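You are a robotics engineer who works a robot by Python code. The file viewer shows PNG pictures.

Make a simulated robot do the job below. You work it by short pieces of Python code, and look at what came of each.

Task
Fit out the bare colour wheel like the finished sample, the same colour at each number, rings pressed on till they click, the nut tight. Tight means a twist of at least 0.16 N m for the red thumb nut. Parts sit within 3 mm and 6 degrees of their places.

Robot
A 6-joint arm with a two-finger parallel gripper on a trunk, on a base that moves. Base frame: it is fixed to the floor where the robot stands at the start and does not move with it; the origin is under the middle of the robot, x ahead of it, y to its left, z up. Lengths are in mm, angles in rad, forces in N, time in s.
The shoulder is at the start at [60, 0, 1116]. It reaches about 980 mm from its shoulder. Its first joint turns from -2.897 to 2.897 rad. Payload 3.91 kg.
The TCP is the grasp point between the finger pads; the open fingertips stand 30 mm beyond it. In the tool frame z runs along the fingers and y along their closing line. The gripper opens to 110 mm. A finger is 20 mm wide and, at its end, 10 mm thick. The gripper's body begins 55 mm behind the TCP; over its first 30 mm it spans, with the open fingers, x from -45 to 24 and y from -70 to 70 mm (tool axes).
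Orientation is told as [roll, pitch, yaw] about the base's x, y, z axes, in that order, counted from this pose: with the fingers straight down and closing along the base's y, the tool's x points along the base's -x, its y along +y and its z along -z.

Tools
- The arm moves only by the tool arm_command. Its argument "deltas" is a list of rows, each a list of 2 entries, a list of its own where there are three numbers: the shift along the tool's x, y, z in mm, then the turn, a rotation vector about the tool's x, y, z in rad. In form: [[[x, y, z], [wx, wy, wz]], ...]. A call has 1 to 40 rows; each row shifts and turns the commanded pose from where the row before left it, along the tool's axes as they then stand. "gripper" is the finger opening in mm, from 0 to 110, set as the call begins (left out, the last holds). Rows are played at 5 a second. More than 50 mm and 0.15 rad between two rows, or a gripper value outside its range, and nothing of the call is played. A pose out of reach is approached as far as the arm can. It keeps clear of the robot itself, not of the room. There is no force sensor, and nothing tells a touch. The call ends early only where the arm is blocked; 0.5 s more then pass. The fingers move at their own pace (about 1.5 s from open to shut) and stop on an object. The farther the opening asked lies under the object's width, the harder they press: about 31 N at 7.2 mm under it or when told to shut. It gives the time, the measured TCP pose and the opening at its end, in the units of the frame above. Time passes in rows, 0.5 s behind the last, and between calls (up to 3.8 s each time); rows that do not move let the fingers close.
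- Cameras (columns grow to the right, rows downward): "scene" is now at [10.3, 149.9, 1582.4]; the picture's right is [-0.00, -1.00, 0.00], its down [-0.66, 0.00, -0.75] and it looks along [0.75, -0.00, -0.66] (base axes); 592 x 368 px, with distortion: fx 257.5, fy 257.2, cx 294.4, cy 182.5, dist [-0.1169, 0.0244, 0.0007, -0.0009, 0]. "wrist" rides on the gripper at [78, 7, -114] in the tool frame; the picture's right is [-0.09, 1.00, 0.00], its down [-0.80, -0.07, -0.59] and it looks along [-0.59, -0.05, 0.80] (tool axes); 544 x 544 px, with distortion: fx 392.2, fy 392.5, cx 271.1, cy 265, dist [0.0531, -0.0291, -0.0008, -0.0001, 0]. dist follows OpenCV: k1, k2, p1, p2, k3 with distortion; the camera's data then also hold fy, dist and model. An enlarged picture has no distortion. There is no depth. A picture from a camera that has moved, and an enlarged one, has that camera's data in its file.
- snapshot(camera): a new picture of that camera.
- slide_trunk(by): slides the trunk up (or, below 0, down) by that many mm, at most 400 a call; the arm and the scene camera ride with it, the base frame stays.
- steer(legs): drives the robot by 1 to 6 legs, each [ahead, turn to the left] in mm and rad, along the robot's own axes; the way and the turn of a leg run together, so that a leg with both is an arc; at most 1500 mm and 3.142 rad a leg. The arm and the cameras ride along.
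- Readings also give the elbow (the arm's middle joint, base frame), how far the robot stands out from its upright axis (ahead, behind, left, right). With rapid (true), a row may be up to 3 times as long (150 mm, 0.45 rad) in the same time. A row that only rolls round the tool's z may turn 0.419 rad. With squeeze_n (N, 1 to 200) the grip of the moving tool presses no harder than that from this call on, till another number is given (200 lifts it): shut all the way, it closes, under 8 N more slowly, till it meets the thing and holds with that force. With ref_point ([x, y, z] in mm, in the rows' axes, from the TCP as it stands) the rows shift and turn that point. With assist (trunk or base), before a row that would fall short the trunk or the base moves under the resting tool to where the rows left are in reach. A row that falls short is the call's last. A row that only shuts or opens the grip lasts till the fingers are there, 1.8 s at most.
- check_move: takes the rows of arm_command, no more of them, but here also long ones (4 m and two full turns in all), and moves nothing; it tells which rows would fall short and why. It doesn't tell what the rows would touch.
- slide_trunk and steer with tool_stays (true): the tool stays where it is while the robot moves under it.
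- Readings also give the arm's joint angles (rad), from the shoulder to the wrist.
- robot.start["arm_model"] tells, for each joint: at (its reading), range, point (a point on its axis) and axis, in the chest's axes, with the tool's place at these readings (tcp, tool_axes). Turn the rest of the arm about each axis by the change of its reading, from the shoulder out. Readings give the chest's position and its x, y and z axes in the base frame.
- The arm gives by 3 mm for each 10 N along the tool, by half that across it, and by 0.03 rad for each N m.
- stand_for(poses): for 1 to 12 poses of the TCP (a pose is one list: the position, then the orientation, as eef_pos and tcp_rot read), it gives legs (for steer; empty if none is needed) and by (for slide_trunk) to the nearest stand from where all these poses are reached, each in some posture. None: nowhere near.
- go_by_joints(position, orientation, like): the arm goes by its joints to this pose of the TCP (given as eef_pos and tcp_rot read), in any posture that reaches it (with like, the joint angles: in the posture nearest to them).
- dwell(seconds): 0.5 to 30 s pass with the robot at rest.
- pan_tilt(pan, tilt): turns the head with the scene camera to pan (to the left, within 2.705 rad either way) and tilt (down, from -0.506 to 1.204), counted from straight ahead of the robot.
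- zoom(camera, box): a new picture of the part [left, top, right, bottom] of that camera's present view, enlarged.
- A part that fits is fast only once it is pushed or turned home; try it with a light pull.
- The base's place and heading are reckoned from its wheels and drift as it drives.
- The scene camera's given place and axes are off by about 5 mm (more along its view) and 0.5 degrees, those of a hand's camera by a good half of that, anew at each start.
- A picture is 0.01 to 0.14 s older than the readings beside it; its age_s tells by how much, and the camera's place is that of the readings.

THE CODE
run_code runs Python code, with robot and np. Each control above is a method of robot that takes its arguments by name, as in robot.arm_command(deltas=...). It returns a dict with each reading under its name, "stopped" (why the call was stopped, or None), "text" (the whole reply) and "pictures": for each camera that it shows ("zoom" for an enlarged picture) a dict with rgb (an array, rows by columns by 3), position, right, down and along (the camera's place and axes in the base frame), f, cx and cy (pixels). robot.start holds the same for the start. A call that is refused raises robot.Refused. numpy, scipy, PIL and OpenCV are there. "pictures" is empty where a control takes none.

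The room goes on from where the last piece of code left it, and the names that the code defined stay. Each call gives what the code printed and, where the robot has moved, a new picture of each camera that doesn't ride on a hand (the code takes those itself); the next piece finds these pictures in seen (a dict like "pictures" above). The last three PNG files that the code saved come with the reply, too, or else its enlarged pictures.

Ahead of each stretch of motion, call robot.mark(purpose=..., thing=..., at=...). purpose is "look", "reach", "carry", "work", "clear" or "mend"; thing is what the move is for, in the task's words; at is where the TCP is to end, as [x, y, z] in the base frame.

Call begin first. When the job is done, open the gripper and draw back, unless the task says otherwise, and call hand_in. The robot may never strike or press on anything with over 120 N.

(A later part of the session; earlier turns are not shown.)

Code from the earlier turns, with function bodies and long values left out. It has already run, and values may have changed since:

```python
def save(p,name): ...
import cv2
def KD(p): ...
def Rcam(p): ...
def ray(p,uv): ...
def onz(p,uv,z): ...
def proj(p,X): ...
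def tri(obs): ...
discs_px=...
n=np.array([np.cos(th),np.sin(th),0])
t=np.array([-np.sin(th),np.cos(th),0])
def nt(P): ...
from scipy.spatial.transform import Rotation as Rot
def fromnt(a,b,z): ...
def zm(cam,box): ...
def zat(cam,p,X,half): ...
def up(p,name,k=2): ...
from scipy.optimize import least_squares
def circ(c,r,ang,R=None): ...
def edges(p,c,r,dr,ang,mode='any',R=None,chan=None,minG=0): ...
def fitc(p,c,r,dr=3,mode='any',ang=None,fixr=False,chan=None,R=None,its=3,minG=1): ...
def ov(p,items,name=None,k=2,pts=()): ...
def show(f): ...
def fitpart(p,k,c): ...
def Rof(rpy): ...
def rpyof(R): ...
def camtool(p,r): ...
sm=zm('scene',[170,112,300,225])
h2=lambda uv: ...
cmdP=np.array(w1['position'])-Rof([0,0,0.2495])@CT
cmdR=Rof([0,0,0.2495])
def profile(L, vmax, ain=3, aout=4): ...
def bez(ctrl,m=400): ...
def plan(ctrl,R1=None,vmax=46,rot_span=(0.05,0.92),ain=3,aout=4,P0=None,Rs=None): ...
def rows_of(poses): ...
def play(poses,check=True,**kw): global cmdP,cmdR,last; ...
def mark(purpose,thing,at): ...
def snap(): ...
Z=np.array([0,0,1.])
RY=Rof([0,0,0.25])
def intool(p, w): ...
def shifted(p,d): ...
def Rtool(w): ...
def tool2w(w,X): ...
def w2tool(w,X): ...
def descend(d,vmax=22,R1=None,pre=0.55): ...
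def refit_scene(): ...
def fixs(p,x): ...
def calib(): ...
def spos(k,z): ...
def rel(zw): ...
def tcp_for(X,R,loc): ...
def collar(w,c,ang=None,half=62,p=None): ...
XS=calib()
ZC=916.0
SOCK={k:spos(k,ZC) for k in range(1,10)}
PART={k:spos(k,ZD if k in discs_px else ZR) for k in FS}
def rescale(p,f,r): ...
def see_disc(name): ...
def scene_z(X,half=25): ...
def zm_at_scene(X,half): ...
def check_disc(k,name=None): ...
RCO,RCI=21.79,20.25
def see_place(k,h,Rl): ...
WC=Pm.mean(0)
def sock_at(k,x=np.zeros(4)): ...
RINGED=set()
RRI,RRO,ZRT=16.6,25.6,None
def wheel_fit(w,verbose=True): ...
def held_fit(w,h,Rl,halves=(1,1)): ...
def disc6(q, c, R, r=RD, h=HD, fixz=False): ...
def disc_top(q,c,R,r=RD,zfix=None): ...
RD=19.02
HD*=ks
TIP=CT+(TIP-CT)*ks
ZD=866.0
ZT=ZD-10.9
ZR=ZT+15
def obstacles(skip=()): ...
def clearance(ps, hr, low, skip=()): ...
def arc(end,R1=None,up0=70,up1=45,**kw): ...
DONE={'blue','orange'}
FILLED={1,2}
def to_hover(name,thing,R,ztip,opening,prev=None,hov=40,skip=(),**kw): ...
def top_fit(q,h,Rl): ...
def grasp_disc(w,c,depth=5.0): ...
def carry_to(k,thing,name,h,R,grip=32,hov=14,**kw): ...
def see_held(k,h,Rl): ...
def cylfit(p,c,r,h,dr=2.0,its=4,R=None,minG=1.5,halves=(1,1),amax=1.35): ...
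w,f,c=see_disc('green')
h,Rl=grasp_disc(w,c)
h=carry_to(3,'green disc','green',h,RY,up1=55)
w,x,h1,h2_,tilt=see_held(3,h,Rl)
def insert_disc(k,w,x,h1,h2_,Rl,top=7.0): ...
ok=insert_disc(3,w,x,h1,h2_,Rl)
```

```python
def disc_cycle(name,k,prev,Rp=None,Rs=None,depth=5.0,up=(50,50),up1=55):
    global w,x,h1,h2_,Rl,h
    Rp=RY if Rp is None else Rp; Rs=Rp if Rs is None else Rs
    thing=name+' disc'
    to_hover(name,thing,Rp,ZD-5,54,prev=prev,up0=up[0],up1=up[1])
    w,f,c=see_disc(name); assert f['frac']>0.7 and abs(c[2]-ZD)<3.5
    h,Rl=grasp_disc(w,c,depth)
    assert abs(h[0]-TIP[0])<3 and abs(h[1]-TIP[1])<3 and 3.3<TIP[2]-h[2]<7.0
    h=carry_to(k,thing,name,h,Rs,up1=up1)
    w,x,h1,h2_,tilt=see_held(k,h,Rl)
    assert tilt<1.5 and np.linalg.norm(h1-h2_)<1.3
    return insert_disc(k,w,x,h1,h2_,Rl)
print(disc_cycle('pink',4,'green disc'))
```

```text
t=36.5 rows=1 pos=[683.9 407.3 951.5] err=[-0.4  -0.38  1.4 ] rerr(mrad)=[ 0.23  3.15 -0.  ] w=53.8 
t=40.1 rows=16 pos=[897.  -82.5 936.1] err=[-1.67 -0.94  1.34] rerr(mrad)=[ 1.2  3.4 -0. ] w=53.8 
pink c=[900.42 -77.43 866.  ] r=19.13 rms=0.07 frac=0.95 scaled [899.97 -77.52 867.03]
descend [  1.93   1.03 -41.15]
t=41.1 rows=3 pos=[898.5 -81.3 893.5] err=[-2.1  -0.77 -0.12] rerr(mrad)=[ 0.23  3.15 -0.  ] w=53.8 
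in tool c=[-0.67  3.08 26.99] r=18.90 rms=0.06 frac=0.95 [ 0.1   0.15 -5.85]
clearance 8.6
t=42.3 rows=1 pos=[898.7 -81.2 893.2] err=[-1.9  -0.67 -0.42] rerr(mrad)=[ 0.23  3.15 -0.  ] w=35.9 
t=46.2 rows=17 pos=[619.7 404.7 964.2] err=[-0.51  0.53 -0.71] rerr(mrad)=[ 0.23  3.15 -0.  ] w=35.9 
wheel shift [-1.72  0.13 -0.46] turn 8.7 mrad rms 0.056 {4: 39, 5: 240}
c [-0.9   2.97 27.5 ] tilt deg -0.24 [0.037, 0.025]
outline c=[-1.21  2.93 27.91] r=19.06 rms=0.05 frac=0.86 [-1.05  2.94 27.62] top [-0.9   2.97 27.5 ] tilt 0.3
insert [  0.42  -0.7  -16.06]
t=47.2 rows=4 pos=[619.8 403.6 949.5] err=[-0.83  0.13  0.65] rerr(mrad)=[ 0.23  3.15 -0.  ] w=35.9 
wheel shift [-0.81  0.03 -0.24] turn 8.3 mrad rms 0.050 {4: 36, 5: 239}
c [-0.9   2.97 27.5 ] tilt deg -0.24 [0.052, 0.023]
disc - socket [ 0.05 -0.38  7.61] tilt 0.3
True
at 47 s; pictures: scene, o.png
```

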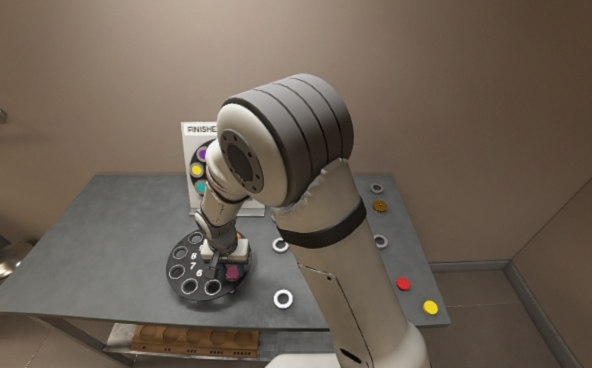

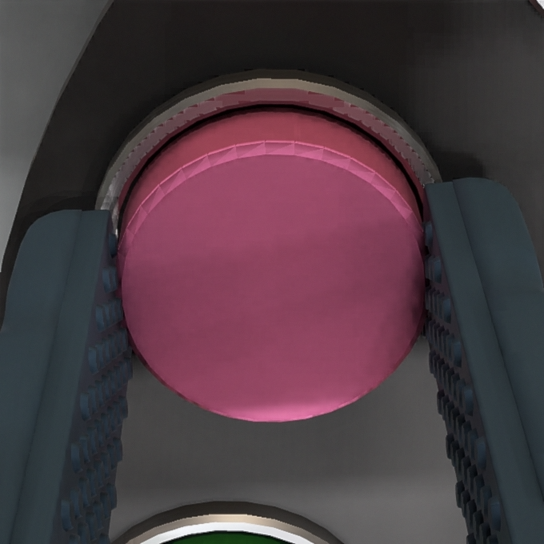

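```python
to_hover('white','white disc',RY,ZD-5,54,prev='pink disc',up0=50,up1=50)
w,f,c=see_disc('white')
for k in (5,6,7,8,9):
    p=scene_z(SOCK[k],35); g=fitc(p,SOCK[k],21,2,mode='ridge'); print(k,g['c']-sock_at(k),'%.2f %.2f'%(g['r'],g['frac']))
for k in (3,4): check_disc(k)
up(scene_z(WC,60),'o2.png')
```

```text
t=47.9 rows=1 pos=[619.6 404.9 950.2] err=[-1.03  1.43  1.35] rerr(mrad)=[ 0.23  3.15 -0.  ] w=53.8 
t=50.5 rows=11 pos=[884.6 198.6 935.8] err=[-0.23 -0.7   1.04] rerr(mrad)=[-0.27  5.09 -0.  ] w=53.8 
white c=[884.68 203.68 866.  ] r=18.98 rms=0.05 frac=0.97 scaled [884.83 203.71 865.66]
5 [0.28 0.01 0.  ] 21.02 1.00
6 [0.15 0.05 0.  ] 21.02 1.00
7 [0.26 0.08 0.  ] 21.01 0.97
8 [ 0.05 -0.07  0.  ] 21.02 0.93
9 [0.15 0.03 0.  ] 21.00 0.88
socket 3 c=[685.45 411.83 922.  ] r=19.03 rms=0.09 frac=0.93 top z if centred 922.9, side 0.00
socket 4 c=[621.11 407.82 922.  ] r=19.06 rms=0.07 frac=0.89 top z if centred 922.9, side 0.09
at 51 s; pictures: scene, o.png, o2.png
```

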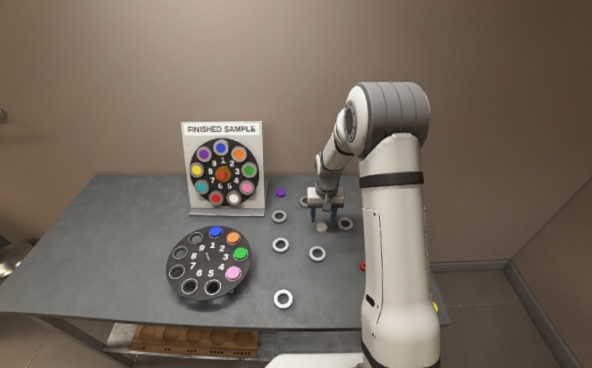

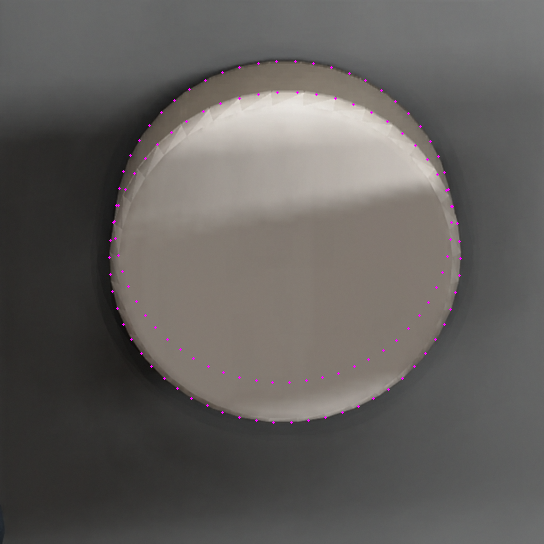

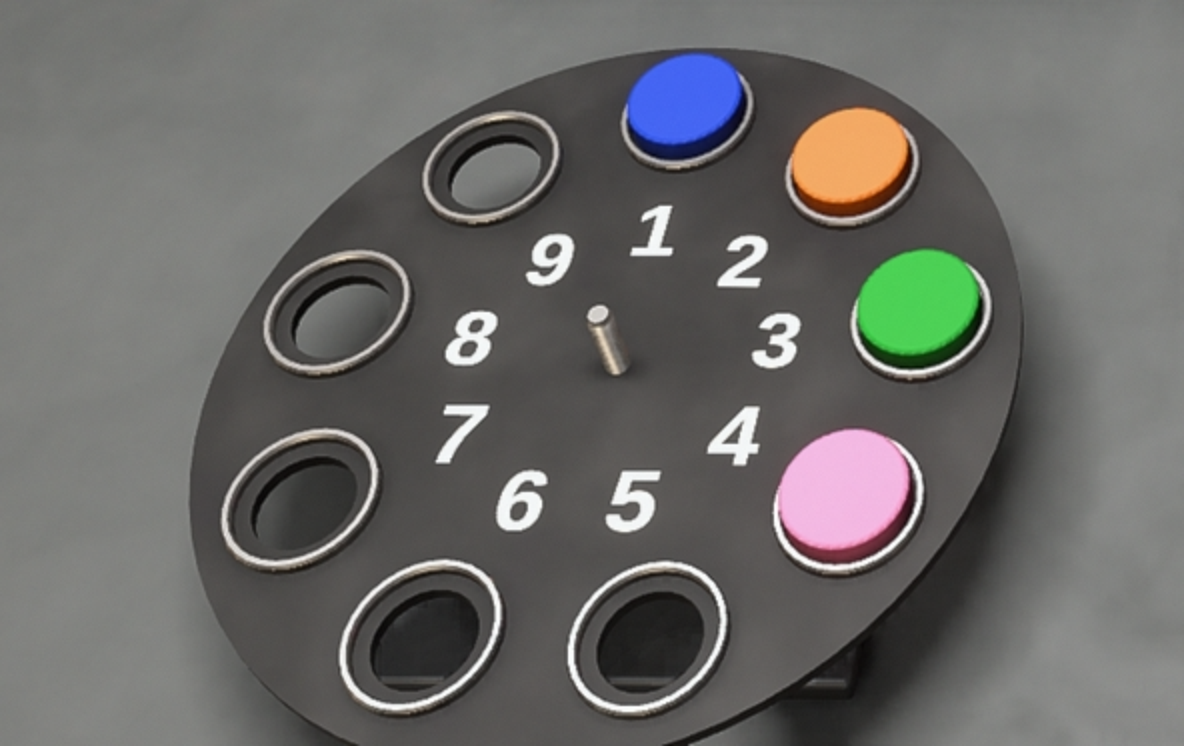

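```python
def wheel_fit(w,verbose=True):
    o=np.array(w['position']); pics={}
    for k in range(1,10):
        v=Rcam(w).T@(sock_at(k)-o)
        if v[2]<50 or abs(v[0]/v[2])>0.8 or abs(v[1]/v[2])>0.8: continue
        uv=proj(w,sock_at(k))
        if -15<uv[0]<559 and -15<uv[1]<335: pics[k]=zat('wrist',w,sock_at(k),88 if k in RINGED else 78)
    x=np.zeros(4); ang=np.linspace(0,2*np.pi,120,endpoint=False)
    for it,dr in enumerate((3.0,1.2,0.7,0.6)):
        D=[];K=[];Rr=[];dz=[]
        for k,p in pics.items():
            if k in RINGED: specs=[(RRI,'any',ZRT-ZC),(RRO,'down',ZRT-ZC)]
            else: specs=[(21.02,'ridge',0)] if it==0 else [(RCO,'down',0),(RCI,'up',0)]
            for rr,mode,z in specs:
                Q,g=edges(p,sock_at(k,x)+z*Z,rr,dr,ang,mode,minG=150 if mode=='ridge' else 12)
                D+=list(Q-o);K+=[k]*len(Q);Rr+=[rr]*len(Q);dz+=[z]*len(Q)
        D=np.array(D);K=np.array(K);Rr=np.array(Rr);dz=np.array(dz)
        def res(x):
            C=np.array([sock_at(k,x) for k in range(1,10)])[K-1]
            Q=o+D*((C[:,2]+dz-o[2])/D[:,2])[:,None]
            return np.linalg.norm((Q-C)[:,:2],axis=1)-Rr
        for sc in ((0.8,0.3) if it==0 else (0.2,0.08)): x=least_squares(lambda x:np.r_[res(x),[x[3]*8]*600],x,loss='cauchy',f_scale=sc,x_scale=[1,1,1,0.01]).x
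    e=res(x); inl=np.abs(e)<0.25
    if verbose: print('wheel shift',x[:3],'turn %.1f mrad'%(x[3]*1000),'rms %.3f'%np.sqrt((e[inl]**2).mean()),{int(k):int((inl&(K==k)).sum()) for k in pics})
    return x,int(inl.sum())
def finish_cycle(name,k,Rs,depth=5.0,up1=55):
    global w,x,h1,h2_,Rl,h
    h,Rl=grasp_disc(w,c,depth)
    assert abs(h[0]-TIP[0])<3 and abs(h[1]-TIP[1])<3 and 3.3<TIP[2]-h[2]<7.0
    h=carry_to(k,name+' disc',name,h,Rs,up1=up1)
    w,x,h1,h2_,tilt=see_held(k,h,Rl)
    assert tilt<1.5 and np.linalg.norm(h1-h2_)<1.3
    return insert_disc(k,w,x,h1,h2_,Rl)
print(finish_cycle('white',5,RY))
```

```text
descend [  0.24   0.75 -40.49]
t=51.5 rows=3 pos=[885.8 200.1 893.4] err=[ 0.74  0.05 -0.87] rerr(mrad)=[-0.27  5.09 -0.  ] w=53.8 
in tool c=[-1.95  2.12 29.45] r=19.14 rms=0.05 frac=0.98 [-0.16 -0.75 -5.19]
clearance 9.3
t=52.8 rows=1 pos=[886.2 200.2 893.8] err=[ 1.14  0.15 -0.47] rerr(mrad)=[-0.27  5.09 -0.  ] w=35.8 
t=56.0 rows=14 pos=[568.1 441.8 967.4] err=[ 0.16 -0.33  1.83] rerr(mrad)=[-0.98  3.88 -3.  ] w=35.8 
wheel shift [-0.61 -0.73 -0.62] turn -0.5 mrad rms 0.045 {4: 62, 5: 40, 6: 240, 7: 171}
c [-1.44  2.92 28.11] tilt deg -0.33 [0.025, 0.022]
outline c=[-1.78  2.89 28.57] r=19.08 rms=0.06 frac=0.86 [-1.53  2.9  28.12] top [-1.44  2.92 28.11] tilt 0.4
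insert [ -0.47  -0.9  -16.96]
t=57.0 rows=4 pos=[566.6 441.4 949.6] err=[-0.86  0.17  0.99] rerr(mrad)=[-1.71  2.66 -1.  ] w=35.8 
wheel shift [-1.91 -1.64 -0.68] turn 0.4 mrad rms 0.050 {4: 57, 5: 16, 6: 235, 7: 90}
c [-1.49  2.91 28.19] tilt deg -0.43 [0.029, 0.022]
disc - socket [0.04 0.22 7.47] tilt 0.5
True
at 57 s; pictures: scene, o.png
```

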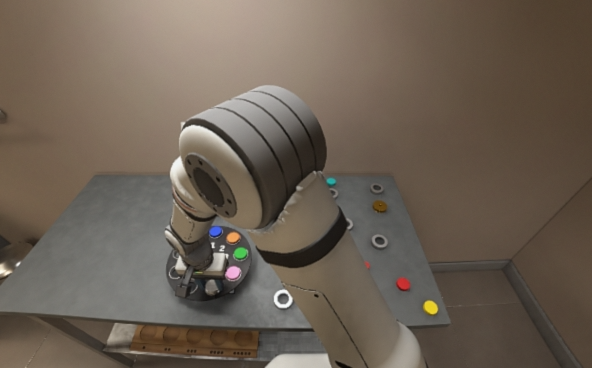

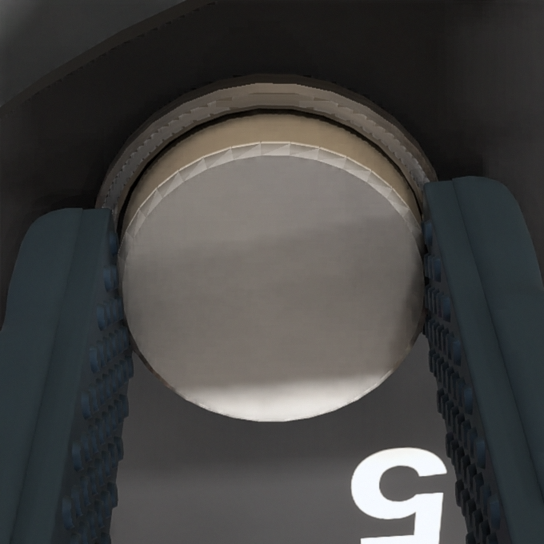

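```python
SH=np.array([392.0,21.0])
def arc(end,R1=None,up0=70,up1=45,via=None,**kw):
    end=np.array(end,float); zt=max(cmdP[2]+up0*0.7,end[2]+up1)
    a=cmdP.copy(); a[2]=max(cmdP[2]+up0,min(zt,cmdP[2]+2*up0)); b=end.copy(); b[2]=zt
    m=cmdP+Z*(a[2]-cmdP[2])*0.55; b2=end+Z*(zt-end[2])*0.55
    mid=(a+b)/2; u=np.r_[mid[:2]-SH,0]; u/=np.linalg.norm(u)
    if via is not None: mid=mid+via
    need=min(335,np.linalg.norm(cmdP[:2]-SH)-3,np.linalg.norm(end[:2]-SH)-3)
    for bow in range(0,400,10):
        ctrl=[m,a,mid+u*bow,b,b2,end]
        if np.linalg.norm(bez([cmdP]+ctrl)[:,:2]-SH,axis=1).min()>=need: break
    ps=plan(ctrl,R1,**kw)
    t_=robot.check_move(deltas=rows_of(ps))['text']; assert 'every row is in reach' in t_,t_
    return ps
print(disc_cycle('red',6,'white disc',up=(60,50)))
```

```text
t=57.8 rows=1 pos=[566.6 441.4 949.4] err=[-0.86  0.17  0.79] rerr(mrad)=[-1.71  2.66 -1.  ] w=53.7 
t=61.5 rows=16 pos=[730.  -73.1 934.9] err=[-1.83  0.39  0.14] rerr(mrad)=[-1.71  2.66 -1.  ] w=53.7 
red c=[734.05 -69.83 866.  ] r=19.17 rms=0.03 frac=1.00 scaled [733.4  -69.96 867.48]
descend [  1.86   0.05 -40.86]
t=62.6 rows=3 pos=[733.1 -74.  895.8] err=[-0.59 -0.55  1.89] rerr(mrad)=[-1.71  2.66 -1.  ] w=53.7 
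in tool c=[-0.93  3.37 28.32] r=18.88 rms=0.03 frac=1.00 [-0.21  0.44 -4.43]
clearance 10.1
t=63.7 rows=1 pos=[732.4 -74.4 895.2] err=[-1.29 -0.95  1.29] rerr(mrad)=[-1.71  2.66 -1.  ] w=35.6 
t=67.7 rows=18 pos=[552.3 506.5 966.1] err=[-0.18  1.81 -0.23] rerr(mrad)=[ 0.23  3.15 -1.  ] w=35.6 
wheel shift [-0.12 -0.64 -0.02] turn 1.2 mrad rms 0.064 {4: 140, 5: 152, 6: 53, 7: 99}
c [-0.53  2.92 29.29] tilt deg -0.38 [0.02, 0.03]
outline c=[-0.64  2.92 29.33] r=19.01 rms=0.04 frac=0.94 [-0.68  2.91 29.39] top [-0.53  2.92 29.29] tilt 0.3
insert [  0.77  -1.61 -15.72]
t=68.9 rows=4 pos=[552.4 503.6 952.5] err=[-0.86  0.52  1.89] rerr(mrad)=[ 2.16  3.65 -0.  ] w=35.6 
wheel shift [-0.56 -0.63 -0.11] turn 0.0 mrad rms 0.055 {4: 136, 5: 149, 6: 60, 7: 108}
c [-0.56  2.94 29.35] tilt deg -0.54 [0.023, 0.033]
disc - socket [-0.09 -0.72  8.24] tilt 0.6
True
at 69 s; pictures: scene, o.png
```

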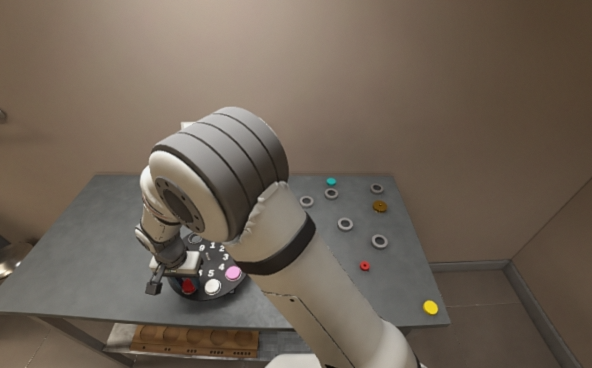

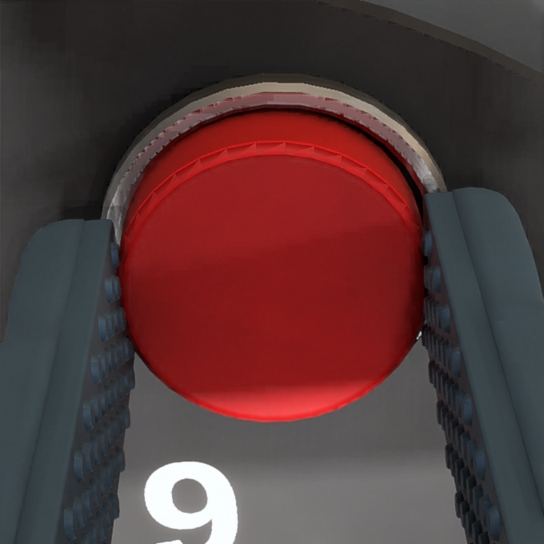

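```python
def Rly(yaw,lean): return Rof([0,-lean,yaw])
def test(X,R):
    end=tcp_for(X,R,TIP); ps=[(cmdP+60*Z,cmdR),(end+60*Z,R),(end+40*Z,R),(end,R)]
    return robot.check_move(deltas=rows_of(ps))['text']
for nm in ('teal','r1','purple','r2'):
  for lean in (0,0.08,0.15,0.25):
    X=PART[nm]; az=np.arctan2(X[1]-SH[1],X[0]-SH[0])
    t_=test(np.r_[X[:2],861],Rly(az,lean)); print(nm,'%.0f'%np.linalg.norm(X[:2]-SH),'%.2f'%az,lean,t_.replace('\n',' | ')[:300])
    if 'every row' in t_: break
```

```text
teal 762 0.24 0 every row is in reach
r1 741 -0.00 0 every row is in reach
purple 724 0.53 0 every row is in reach
r2 687 0.25 0 every row is in reach
at 69 s; pictures: scene
```

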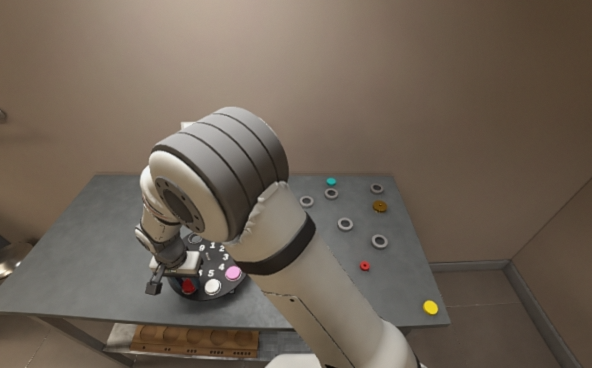

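```python
smf=fixs(sm,XS)
BR=nt(onz(smf,h2((795,633)),863)); BL=nt(onz(smf,h2((311,629)),863)); wdt=BL[1]-BR[1]
for z in range(1120,1200):
    A=nt(onz(smf,h2((778,74)),z));B=nt(onz(smf,h2((240,71)),z))
    if B[1]-A[1]<wdt: break
TR=A; print(BR,BL,TR,B)
bu=(TR-BR)*[1,0,1]; bl=np.linalg.norm(bu); bu/=bl; bn=np.array([-bu[2],0,bu[0]])
def box(xr,yr,zr,m=5): return np.array([[a,b,c] for a in np.linspace(*xr,m) for b in np.linspace(*yr,m) for c in np.linspace(*zr,m)])
a_=np.linspace(0,2*np.pi,16,endpoint=False)
HAND=np.vstack([box((-10,10),(-45,45),(-55,30)),box((-45,30),(-75,75),(-110,-55)),box((60,110),(-15,30),(-150,-95))]+[np.c_[r_*np.cos(a_),r_*np.sin(a_),0*a_+z] for z,r_ in ((-120,50),(-150,55),(-180,70),(-205,75),(-235,70),(-265,50))])
def board_gap(ps):
    best=1e9
    for p,R in ps:
        W=p+HAND@R.T; Q=np.c_[W@n,W@t,W[:,2]]-BR
        a=Q@bu; b=Q[:,1]; c=Q@bn
        d=np.sqrt(np.maximum(0,np.maximum(-a,a-bl))**2+np.maximum(0,np.maximum(-b,b-wdt))**2+np.maximum(0,np.maximum(-c-10,c-40))**2)
        best=min(best,d.min())
    return best
_arc=arc
def arc(end,R1=None,**kw):
    ps=_arc(end,R1,**kw); g=board_gap(ps); print('gap to sample %.0f'%g); assert g>18
    return ps
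Rt_=Rly(0.25,0.08)
print(disc_cycle('teal',7,'red disc',Rp=Rt_,up=(60,50),depth=5.2,up1=65))
```

```text
[996.33 189.12 863.  ] [997.15 472.06 863.  ] [1124.71  188.16 1154.  ] [1124.98  470.43 1154.  ]
gap to sample 45
t=69.7 rows=1 pos=[552.6 501.2 953.6] err=[-0.66 -1.88  2.99] rerr(mrad)=[ 2.16  3.65 -0.  ] w=53.6 
t=73.7 rows=18 pos=[1127.7  199.   935.5] err=[-0.74 -1.28  0.95] rerr(mrad)=[-0.02  4.12 -2.92] w=53.6 
teal c=[1133.53  205.5   866.  ] r=19.19 rms=0.10 frac=0.94 scaled [1132.72  205.32  867.61]
descend [  0.44   1.74 -41.12]
t=74.8 rows=3 pos=[1128.7  202.1  895.4] err=[-0.18  0.08  1.97] rerr(mrad)=[-0.02  4.12 -2.92] w=53.6 
in tool c=[-1.89  2.6  28.4 ] r=19.06 rms=0.10 frac=0.92 [-0.4  -0.29 -5.69]
gap to sample 29
clearance 8.7
t=76.0 rows=1 pos=[1128.9  202.1  895.5] err=[0.02 0.08 2.07] rerr(mrad)=[ 1.7  -2.66 -2.92] w=35.7 
t=80.3 rows=19 pos=[579.1 561.  967. ] err=[ 0.56 -0.92  2.16] rerr(mrad)=[-1.46  1.69  2.92] w=32.0 
wheel shift [ 0.71 -1.44 -0.84] turn 0.7 mrad rms 0.062 {6: 152, 7: 142, 8: 135}
c [-0.45  3.76 26.7 ] tilt deg -6.46 [0.211, 0.156]
outline c=[-1.84  3.81 28.08] r=19.34 rms=0.11 frac=0.28 [-0.5   3.86 25.73] top [-0.45  3.76 26.7 ] tilt 6.6
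Traceback (most recent call last):
  File "code46", line 24, in <module>
    print(disc_cycle('teal',7,'red disc',Rp=Rt_,up=(60,50),depth=5.2,up1=65))
          ~~~~~~~~~~^^^^^^^^^^^^^^^^^^^^^^^^^^^^^^^^^^^^^^^^^^^^^^^^^^^^^^^^
  File "code41", line 11, in disc_cycle
    assert tilt<1.5 and np.linalg.norm(h1-h2_)<1.3
           ^^^^^^^^^^^^^^^^^^^^^^^^^^^^^^^^^^^^^^^
AssertionError
at 80 s; pictures: scene, o.png
```

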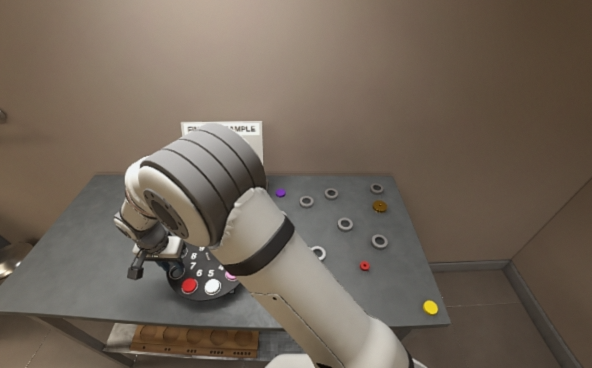

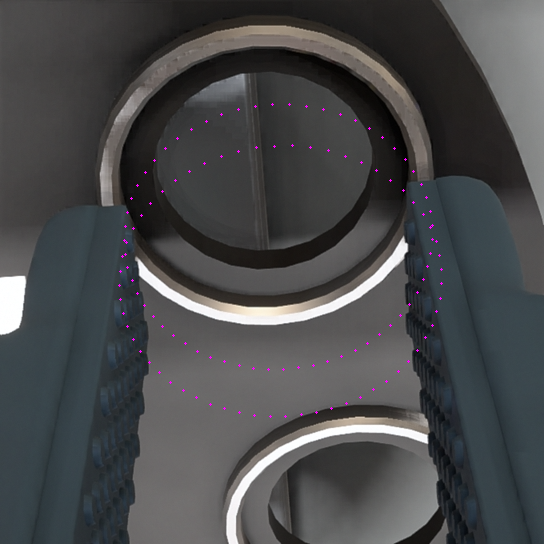

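```python
s=robot.snapshot(camera='scene')['pictures']['scene']; up(s,'o.png')
save(w,'o2.png')
p=zm('scene',[250,160,450,330]); up(p,'o3.png')
hsv=cv2.cvtColor(s['rgb'],cv2.COLOR_RGB2HSV); m=(hsv[...,0]>78)&(hsv[...,0]<98)&(hsv[...,1]>110)&(hsv[...,2]>50); print(np.argwhere(m)[:20])
```

```text
[]
at 80 s; pictures: o.png, o2.png, o3.png
```

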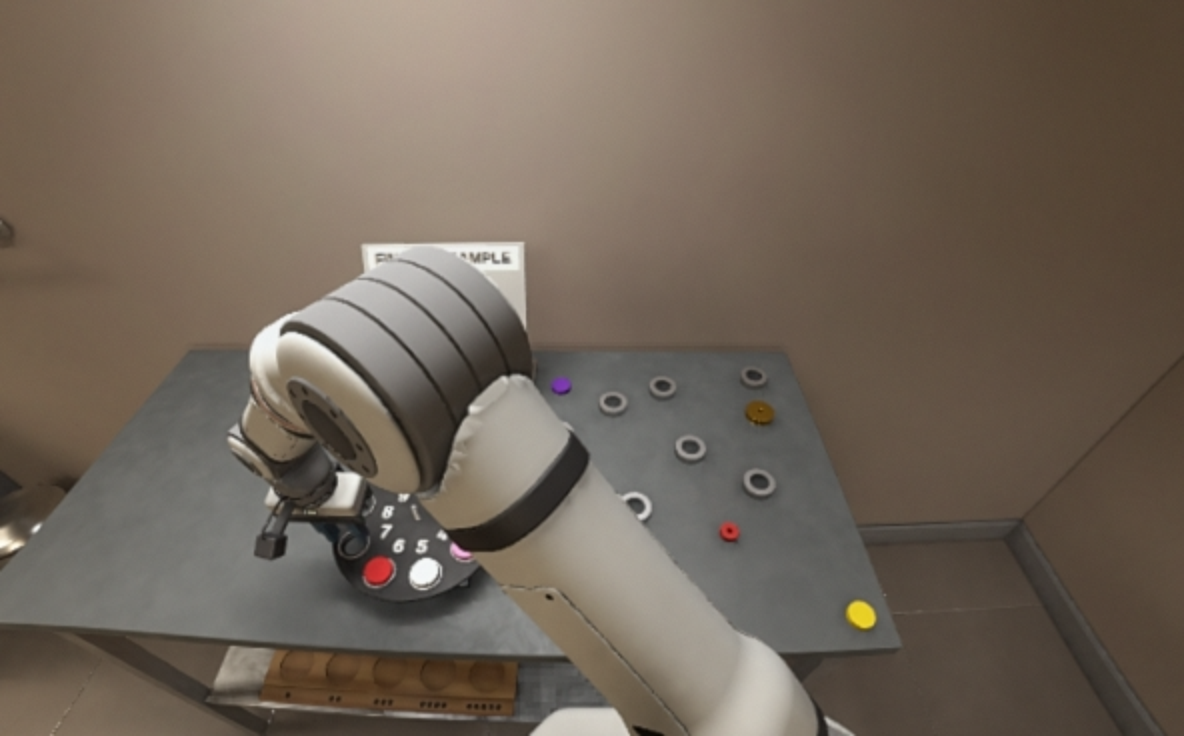

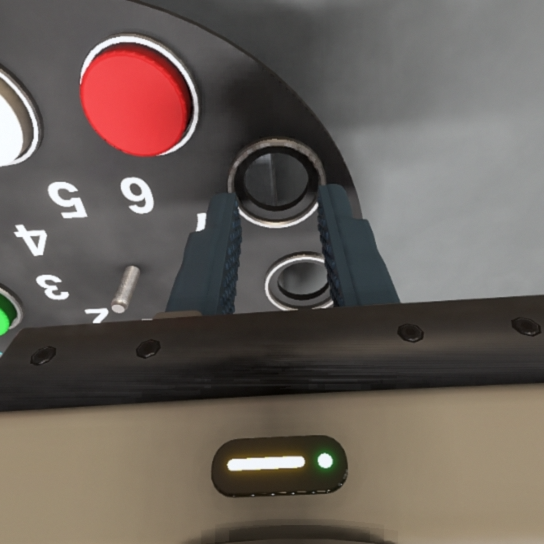

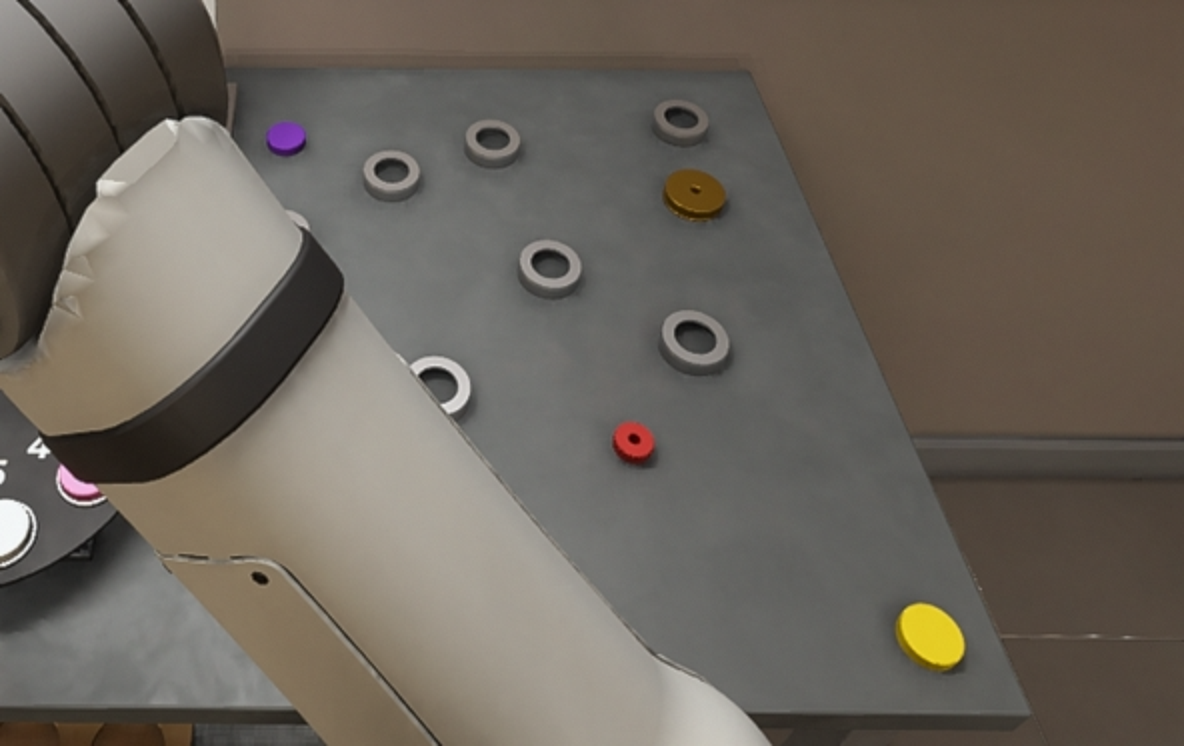

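```python
p=zm('wrist',[0,280,100,380]); up(p,'o.png')
print(onz(w,(2,354),920),onz(w,(2,354),866))
p=zm('scene',[150,225,260,310]); up(p,'o2.png')
print(onz(s,(470,268),0)@n)
```

```text
[722.97 415.49 920.  ] [804.24 369.07 866.  ]
1215.4428018343674
at 80 s; pictures: o.png, o2.png
```

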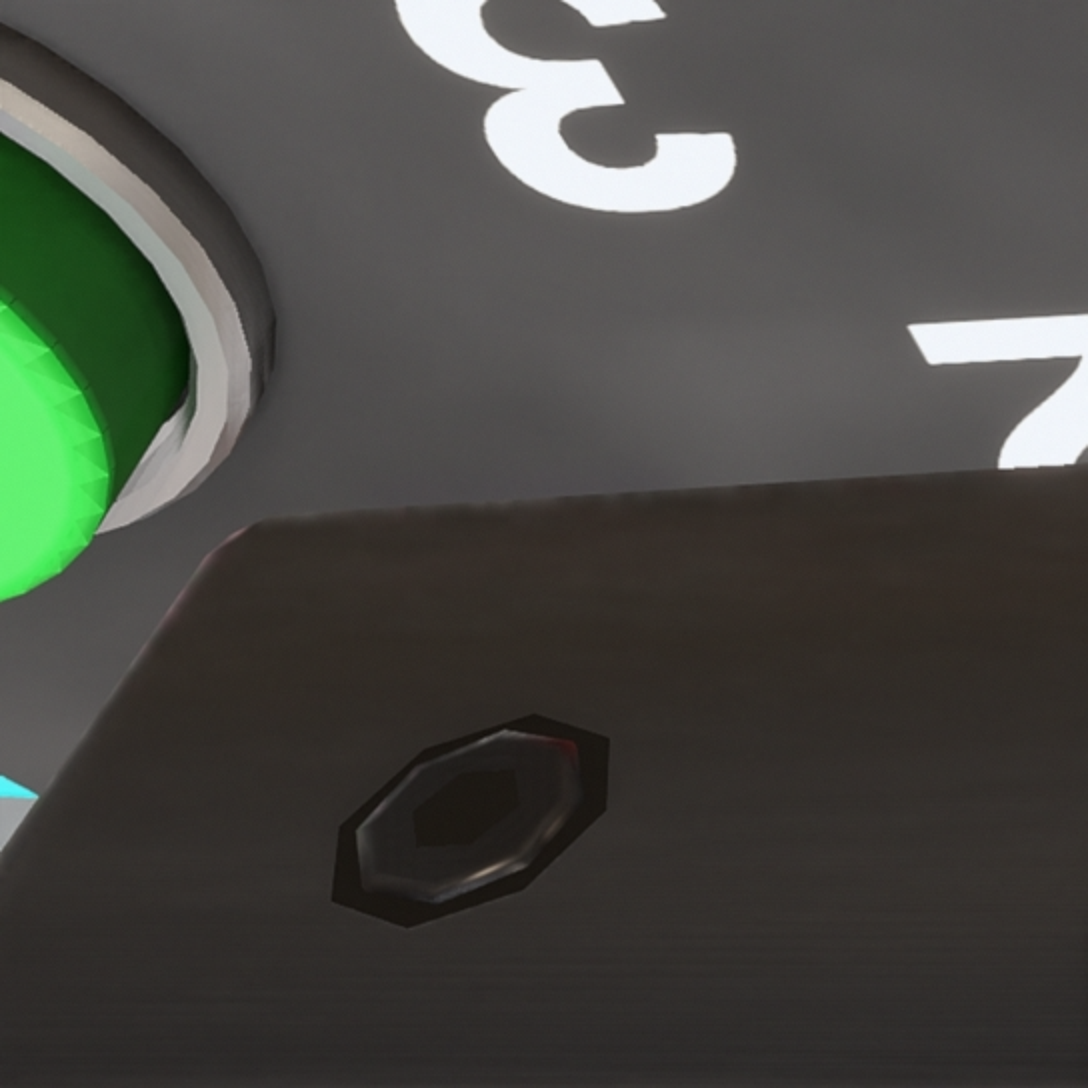

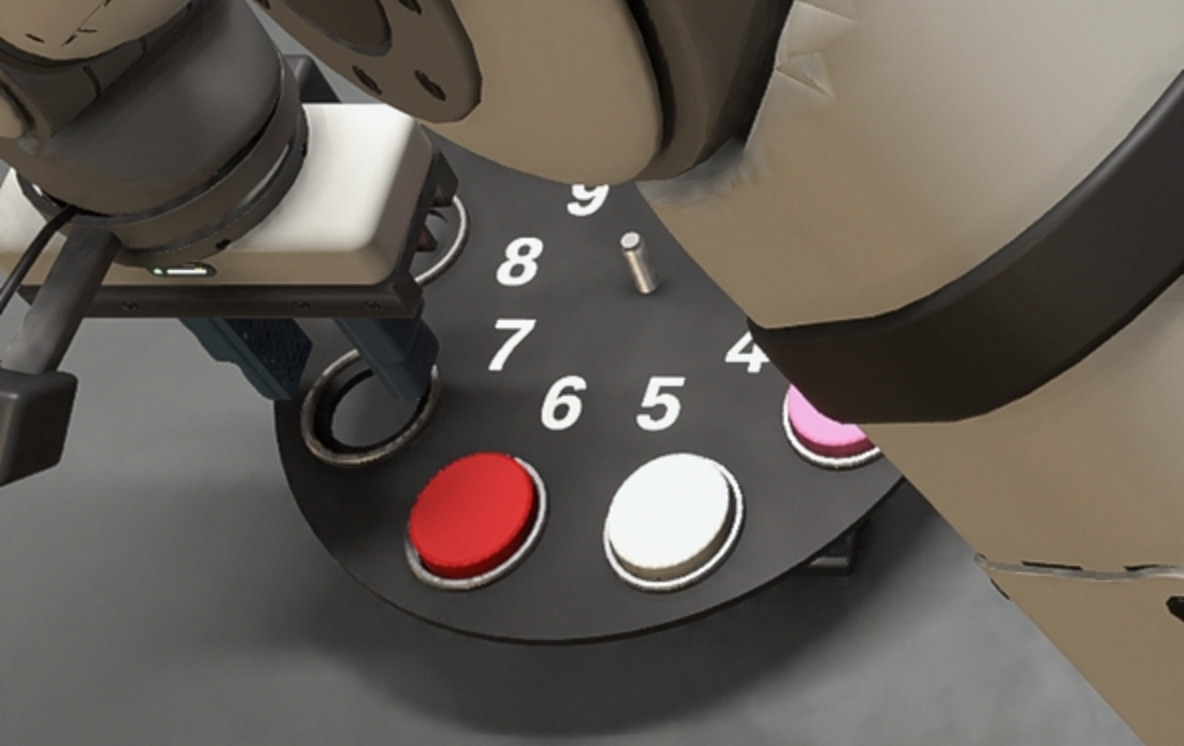

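```python
for k in ('r2','r3','r5','r1'):
    p=scene_z(PART[k],35); f=fitc(p,spos(k,ZR),16.6,3,mode='up'); print(k,f['c']-spos(k,ZR),'%.2f %.2f'%(f['r'],f['frac']))
for k in (5,6): check_disc(k)
x,nin=wheel_fit(w)
def pose_fit(p,c,r,mode='any',dr0=2.5):
    o=np.array(p['position']); x=np.r_[c,0,0]
    Rm=lambda x:Rot.from_rotvec([x[3],x[4],0]).as_matrix()
    for dr in (dr0,1.2,0.7,0.5):
        Q,g=edges(p,x[:3],r,dr,np.linspace(0,2*np.pi,160,endpoint=False),mode,Rm(x),None,2); D=Q-o
        def res(x):
            ax=Rm(x)[:,2]; Q=o+D*(((x[:3]-o)@ax)/(D@ax))[:,None]; return np.linalg.norm(Q-x[:3],axis=1)-r
        for sc in (0.5,0.1): x=least_squares(res,x,loss='cauchy',f_scale=sc,x_scale=[1,1,1,0.03,0.03]).x
    e=res(x); return x[:3],Rm(x),float((np.abs(e)<0.15).sum()/160)
p=zat('wrist',w,sock_at(6,x)+7*Z,80); c6,R6,fr_=pose_fit(p,sock_at(6,x)+7.5*Z,RD); print(c6-sock_at(6,x),R6[:,2],fr_)
ov(p,[(c6,RD,R6),(sock_at(6,x),RCI)],'o.png');
up(scene_z(SOCK[6]+[5,-25,0],28),'o2.png')
```

```text
r2 [0.04 0.14 0.  ] 16.74 1.00
r3 [-0.16 -0.07  0.  ] 16.74 1.00
r5 [-0.13 -0.2   0.  ] 16.76 0.99
r1 [-0.15 -0.09  0.  ] 16.75 1.00
socket 5 c=[569.17 445.62 922.  ] r=19.06 rms=0.09 frac=0.89 top z if centred 922.7, side 0.16
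socket 6 c=[553.71 507.73 922.  ] r=19.01 rms=0.10 frac=0.90 top z if centred 922.1, side 0.42
wheel shift [ 0.71 -1.44 -0.84] turn 0.7 mrad rms 0.062 {6: 152, 7: 143, 8: 135}
[-0.14 -0.53  7.29] [-0.    0.01  1.  ] 0.85625
at 80 s; pictures: o.png, o2.png
```

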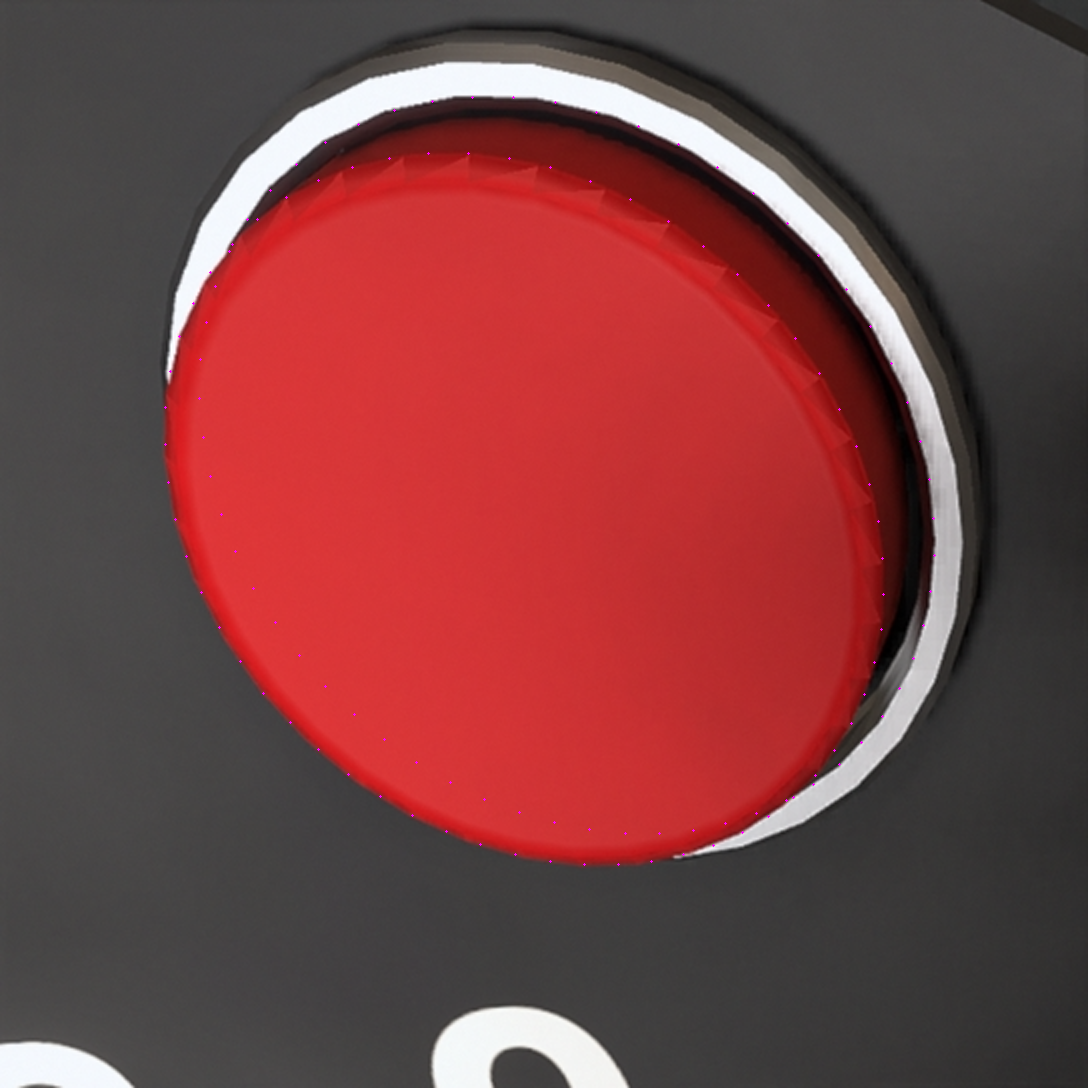

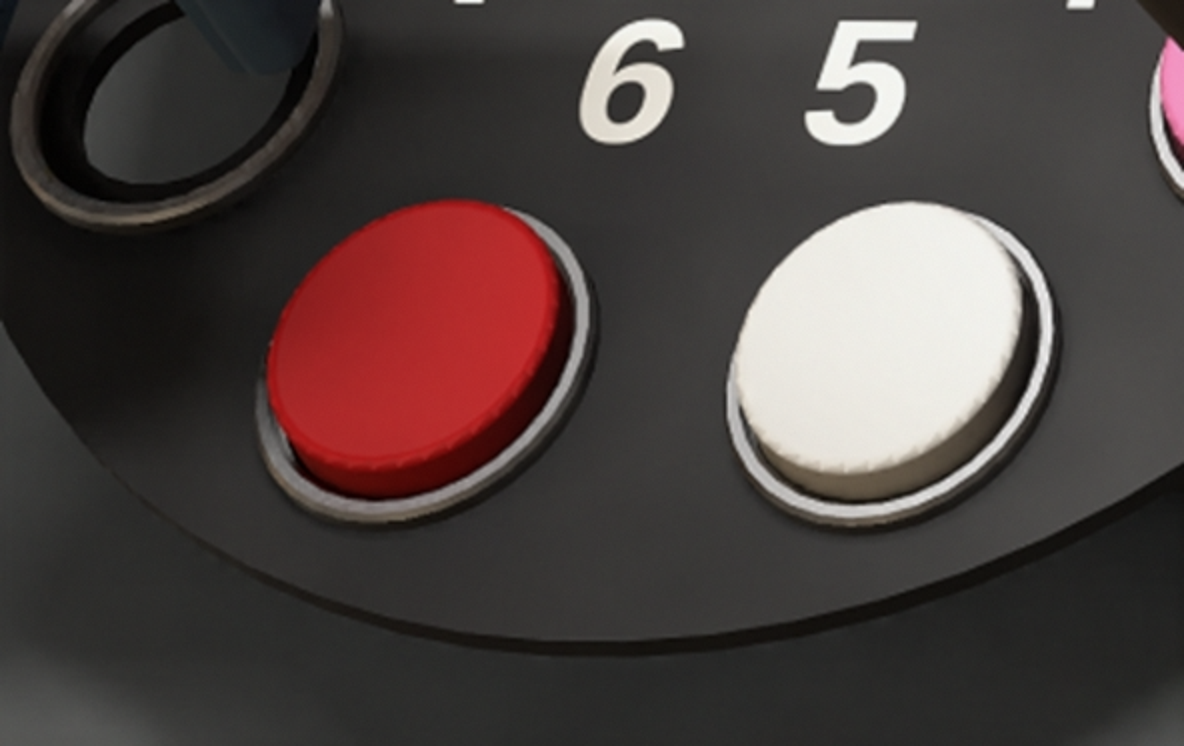

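```python
R1_=Rof([0,0,1.2]); DONE.discard('teal'); PART['teal']=np.array([790,380,ZD])
end=tcp_for([795,380,945],R1_,TIP)
ps=arc(end,R1_,up0=45,up1=20); print(clearance(ps,38,0,(7,)))
mark('mend','teal disc',end-85*Z)
play(ps,gripper=54); w=snap(); save(w,'o.png')
```

```text
gap to sample 73
16.329395536738843
t=82.9 rows=11 pos=[797.3 376.2 978.8] err=[ 0.06 -1.54  0.04] rerr(mrad)=[-1.13  2.59 -5.  ] w=53.9
at 83 s; pictures: scene, o.png
```

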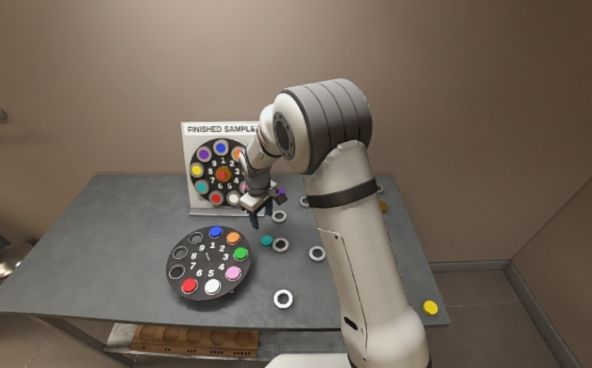

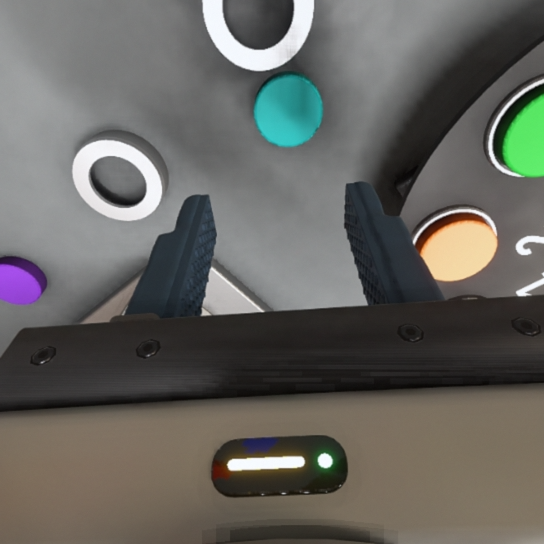

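```python
PART['teal']=onz(w,(289,111),ZD)
w,f,c=see_disc('teal')
p=zat('wrist',w,PART['r7'],70); g=fitc(p,PART['r7'],16.7,4,mode='up'); print('r7',show(g),PART['r7'],'rel',w2tool(w,g['c'])-w2tool(w,c))
assert f['frac']>0.6 and abs(c[2]-ZD)<3
d=np.r_[c[:2],c[2]-5.3]-tool2w(w,TIP); print(d)
play(descend(d,vmax=30)); w=snap(); p=zat('wrist',w,c,75); q=intool(p,w); Rl=Rtool(w).T@np.eye(3)
g=cylfit(q,w2tool(w,c),RD,HD,R=Rl,dr=3,its=5); h=rescale(q,g,RD); print('in tool',show(g),h-TIP); save(p,'o2.png')
```

```text
teal c=[781.4  367.39 866.  ] r=18.95 rms=0.04 frac=0.94 scaled [781.47 367.62 865.13]
r7 c=[774.1  318.09 870.1 ] r=16.77 rms=0.02 frac=0.57 [777.07 318.35 870.1 ] rel [ 48.82 -11.16  -4.97]
[-13.49 -12.62 -84.77]
t=84.3 rows=5 pos=[782.7 365.  894.3] err=[-1.05 -0.13  0.31] rerr(mrad)=[-1.13  2.59 -5.  ] w=53.9 
in tool c=[-2.1   2.66 29.99] r=19.23 rms=0.06 frac=0.89 [ 0.07 -0.2  -5.32]
at 84 s; pictures: scene, o.png, o2.png
```

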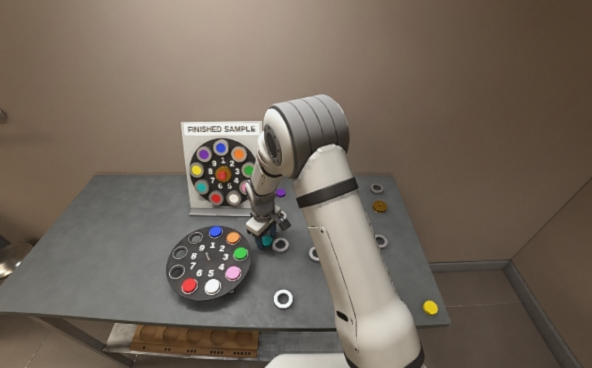

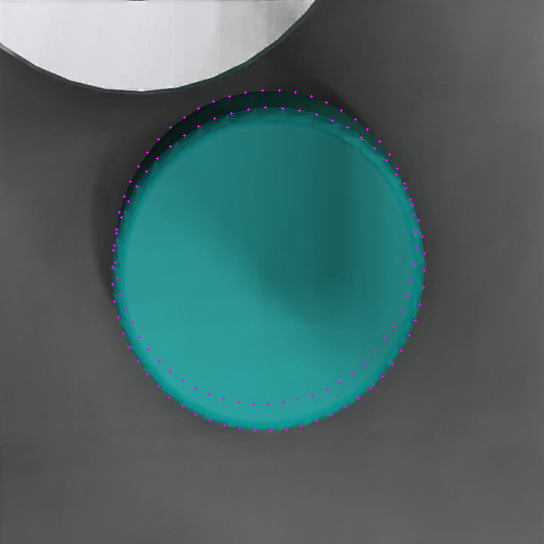

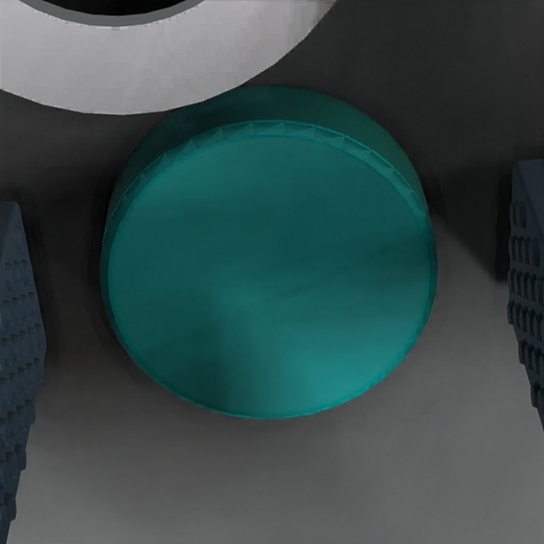

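```python
def carry_to(k,thing,name,h,R,grip=32,hov=14,up0=70,up1=55,purpose='carry',**kw):
    h=h.copy(); h[1]=TIP[1]
    end=tcp_for(sock_at(k)+Z*(7.0+hov),R,h); DONE.add(name)
    for ex in range(0,80,10):
        ps=_arc(end,R,up0=up0+ex,up1=up1+ex*0.4,**kw); cl=clearance(ps[1:],30,6,(k,)) if False else clearance(ps,24,6,(k,))
        if cl>8: break
    g=board_gap(ps); print('clearance %.1f gap %.0f'%(cl,g),ex); assert cl>5 and g>18
    mark('reach' if purpose=='carry' else purpose,thing,cmdP); r=play([(cmdP,cmdR)],gripper=grip)
    assert 33.5<r['gripper_width']<38.5
    mark(purpose,thing,end-hov*Z); r=play(ps); assert r['gripper_width']>33.5,'lost'
    return h
sv=PART['r7'].copy(); PART['r7'][:2]=[774.1,318.1]
_obst=obstacles
def obstacles(skip=()):
    # things already touching the start of the path are passed straight up
    c=cmdP+cmdR@TIP
    return [o for o in _obst(skip) if not (o[2]<ZT+20 and np.linalg.norm(o[0]-c[:2])<60)]
h=carry_to(7,'teal disc','teal',h,R1_,up0=100,up1=55)
w,x,h1,h2_,tilt=see_held(7,h,Rl)
assert tilt<1.5 and np.linalg.norm(h1-h2_)<1.3
print(insert_disc(7,w,x,h1,h2_,Rl))
```

```text
clearance 9.2 gap 61 0
t=85.5 rows=1 pos=[782.7 364.9 894.5] err=[-1.05 -0.23  0.51] rerr(mrad)=[-1.13  2.59 -5.  ] w=36.3 
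t=88.4 rows=12 pos=[584.  562.4 966.5] err=[ 0.1  -1.11  1.06] rerr(mrad)=[-1.13  2.59 -5.  ] w=36.3 
wheel shift [-3.3  -1.25 -1.27] turn 0.1 mrad rms 0.053 {6: 137, 7: 29, 8: 114, 9: 240}
c [-0.8   2.93 28.18] tilt deg 0.63 [0.088, 0.051]
outline c=[-0.99  2.93 28.44] r=18.90 rms=0.11 frac=0.88 [-1.49  2.91 29.33] top [-0.8   2.93 28.18] tilt 0.8
Traceback (most recent call last):
  File "code52", line 20, in <module>
    assert tilt<1.5 and np.linalg.norm(h1-h2_)<1.3
           ^^^^^^^^^^^^^^^^^^^^^^^^^^^^^^^^^^^^^^^
AssertionError
at 88 s; pictures: scene, o.png
```

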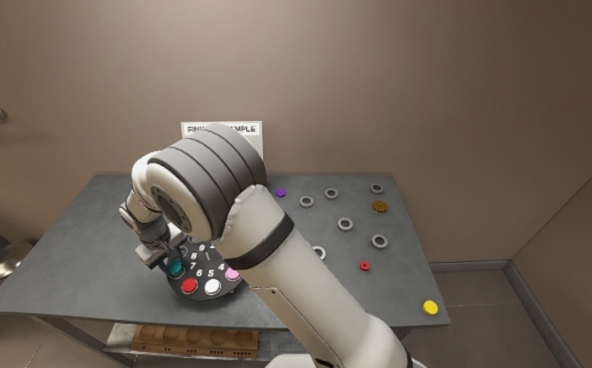

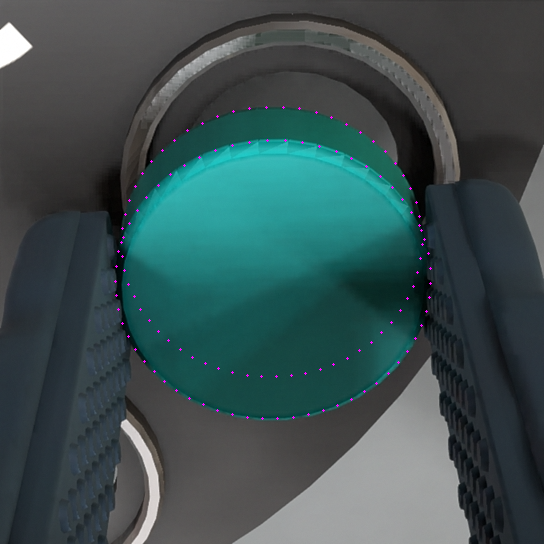

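```python
p=zat('wrist',w,tool2w(w,h2_+[0,0,3]),62)
cw_,Rw_,fr_=pose_fit(p,tool2w(w,h2_),RD,dr0=1.0); print(w2tool(w,cw_),Rtool(w).T@Rw_[:,2],fr_)
ov(p,[(cw_,RD,Rw_),(cw_-HD*Rw_[:,2],RD,Rw_)],'o.png');
print(cw_-sock_at(7,x))
```

```text
[-1.02  2.91 28.59] [-0.    0.01 -1.  ] 0.69375
[ 3.25  0.75 22.21]
at 88 s; pictures: o.png
```

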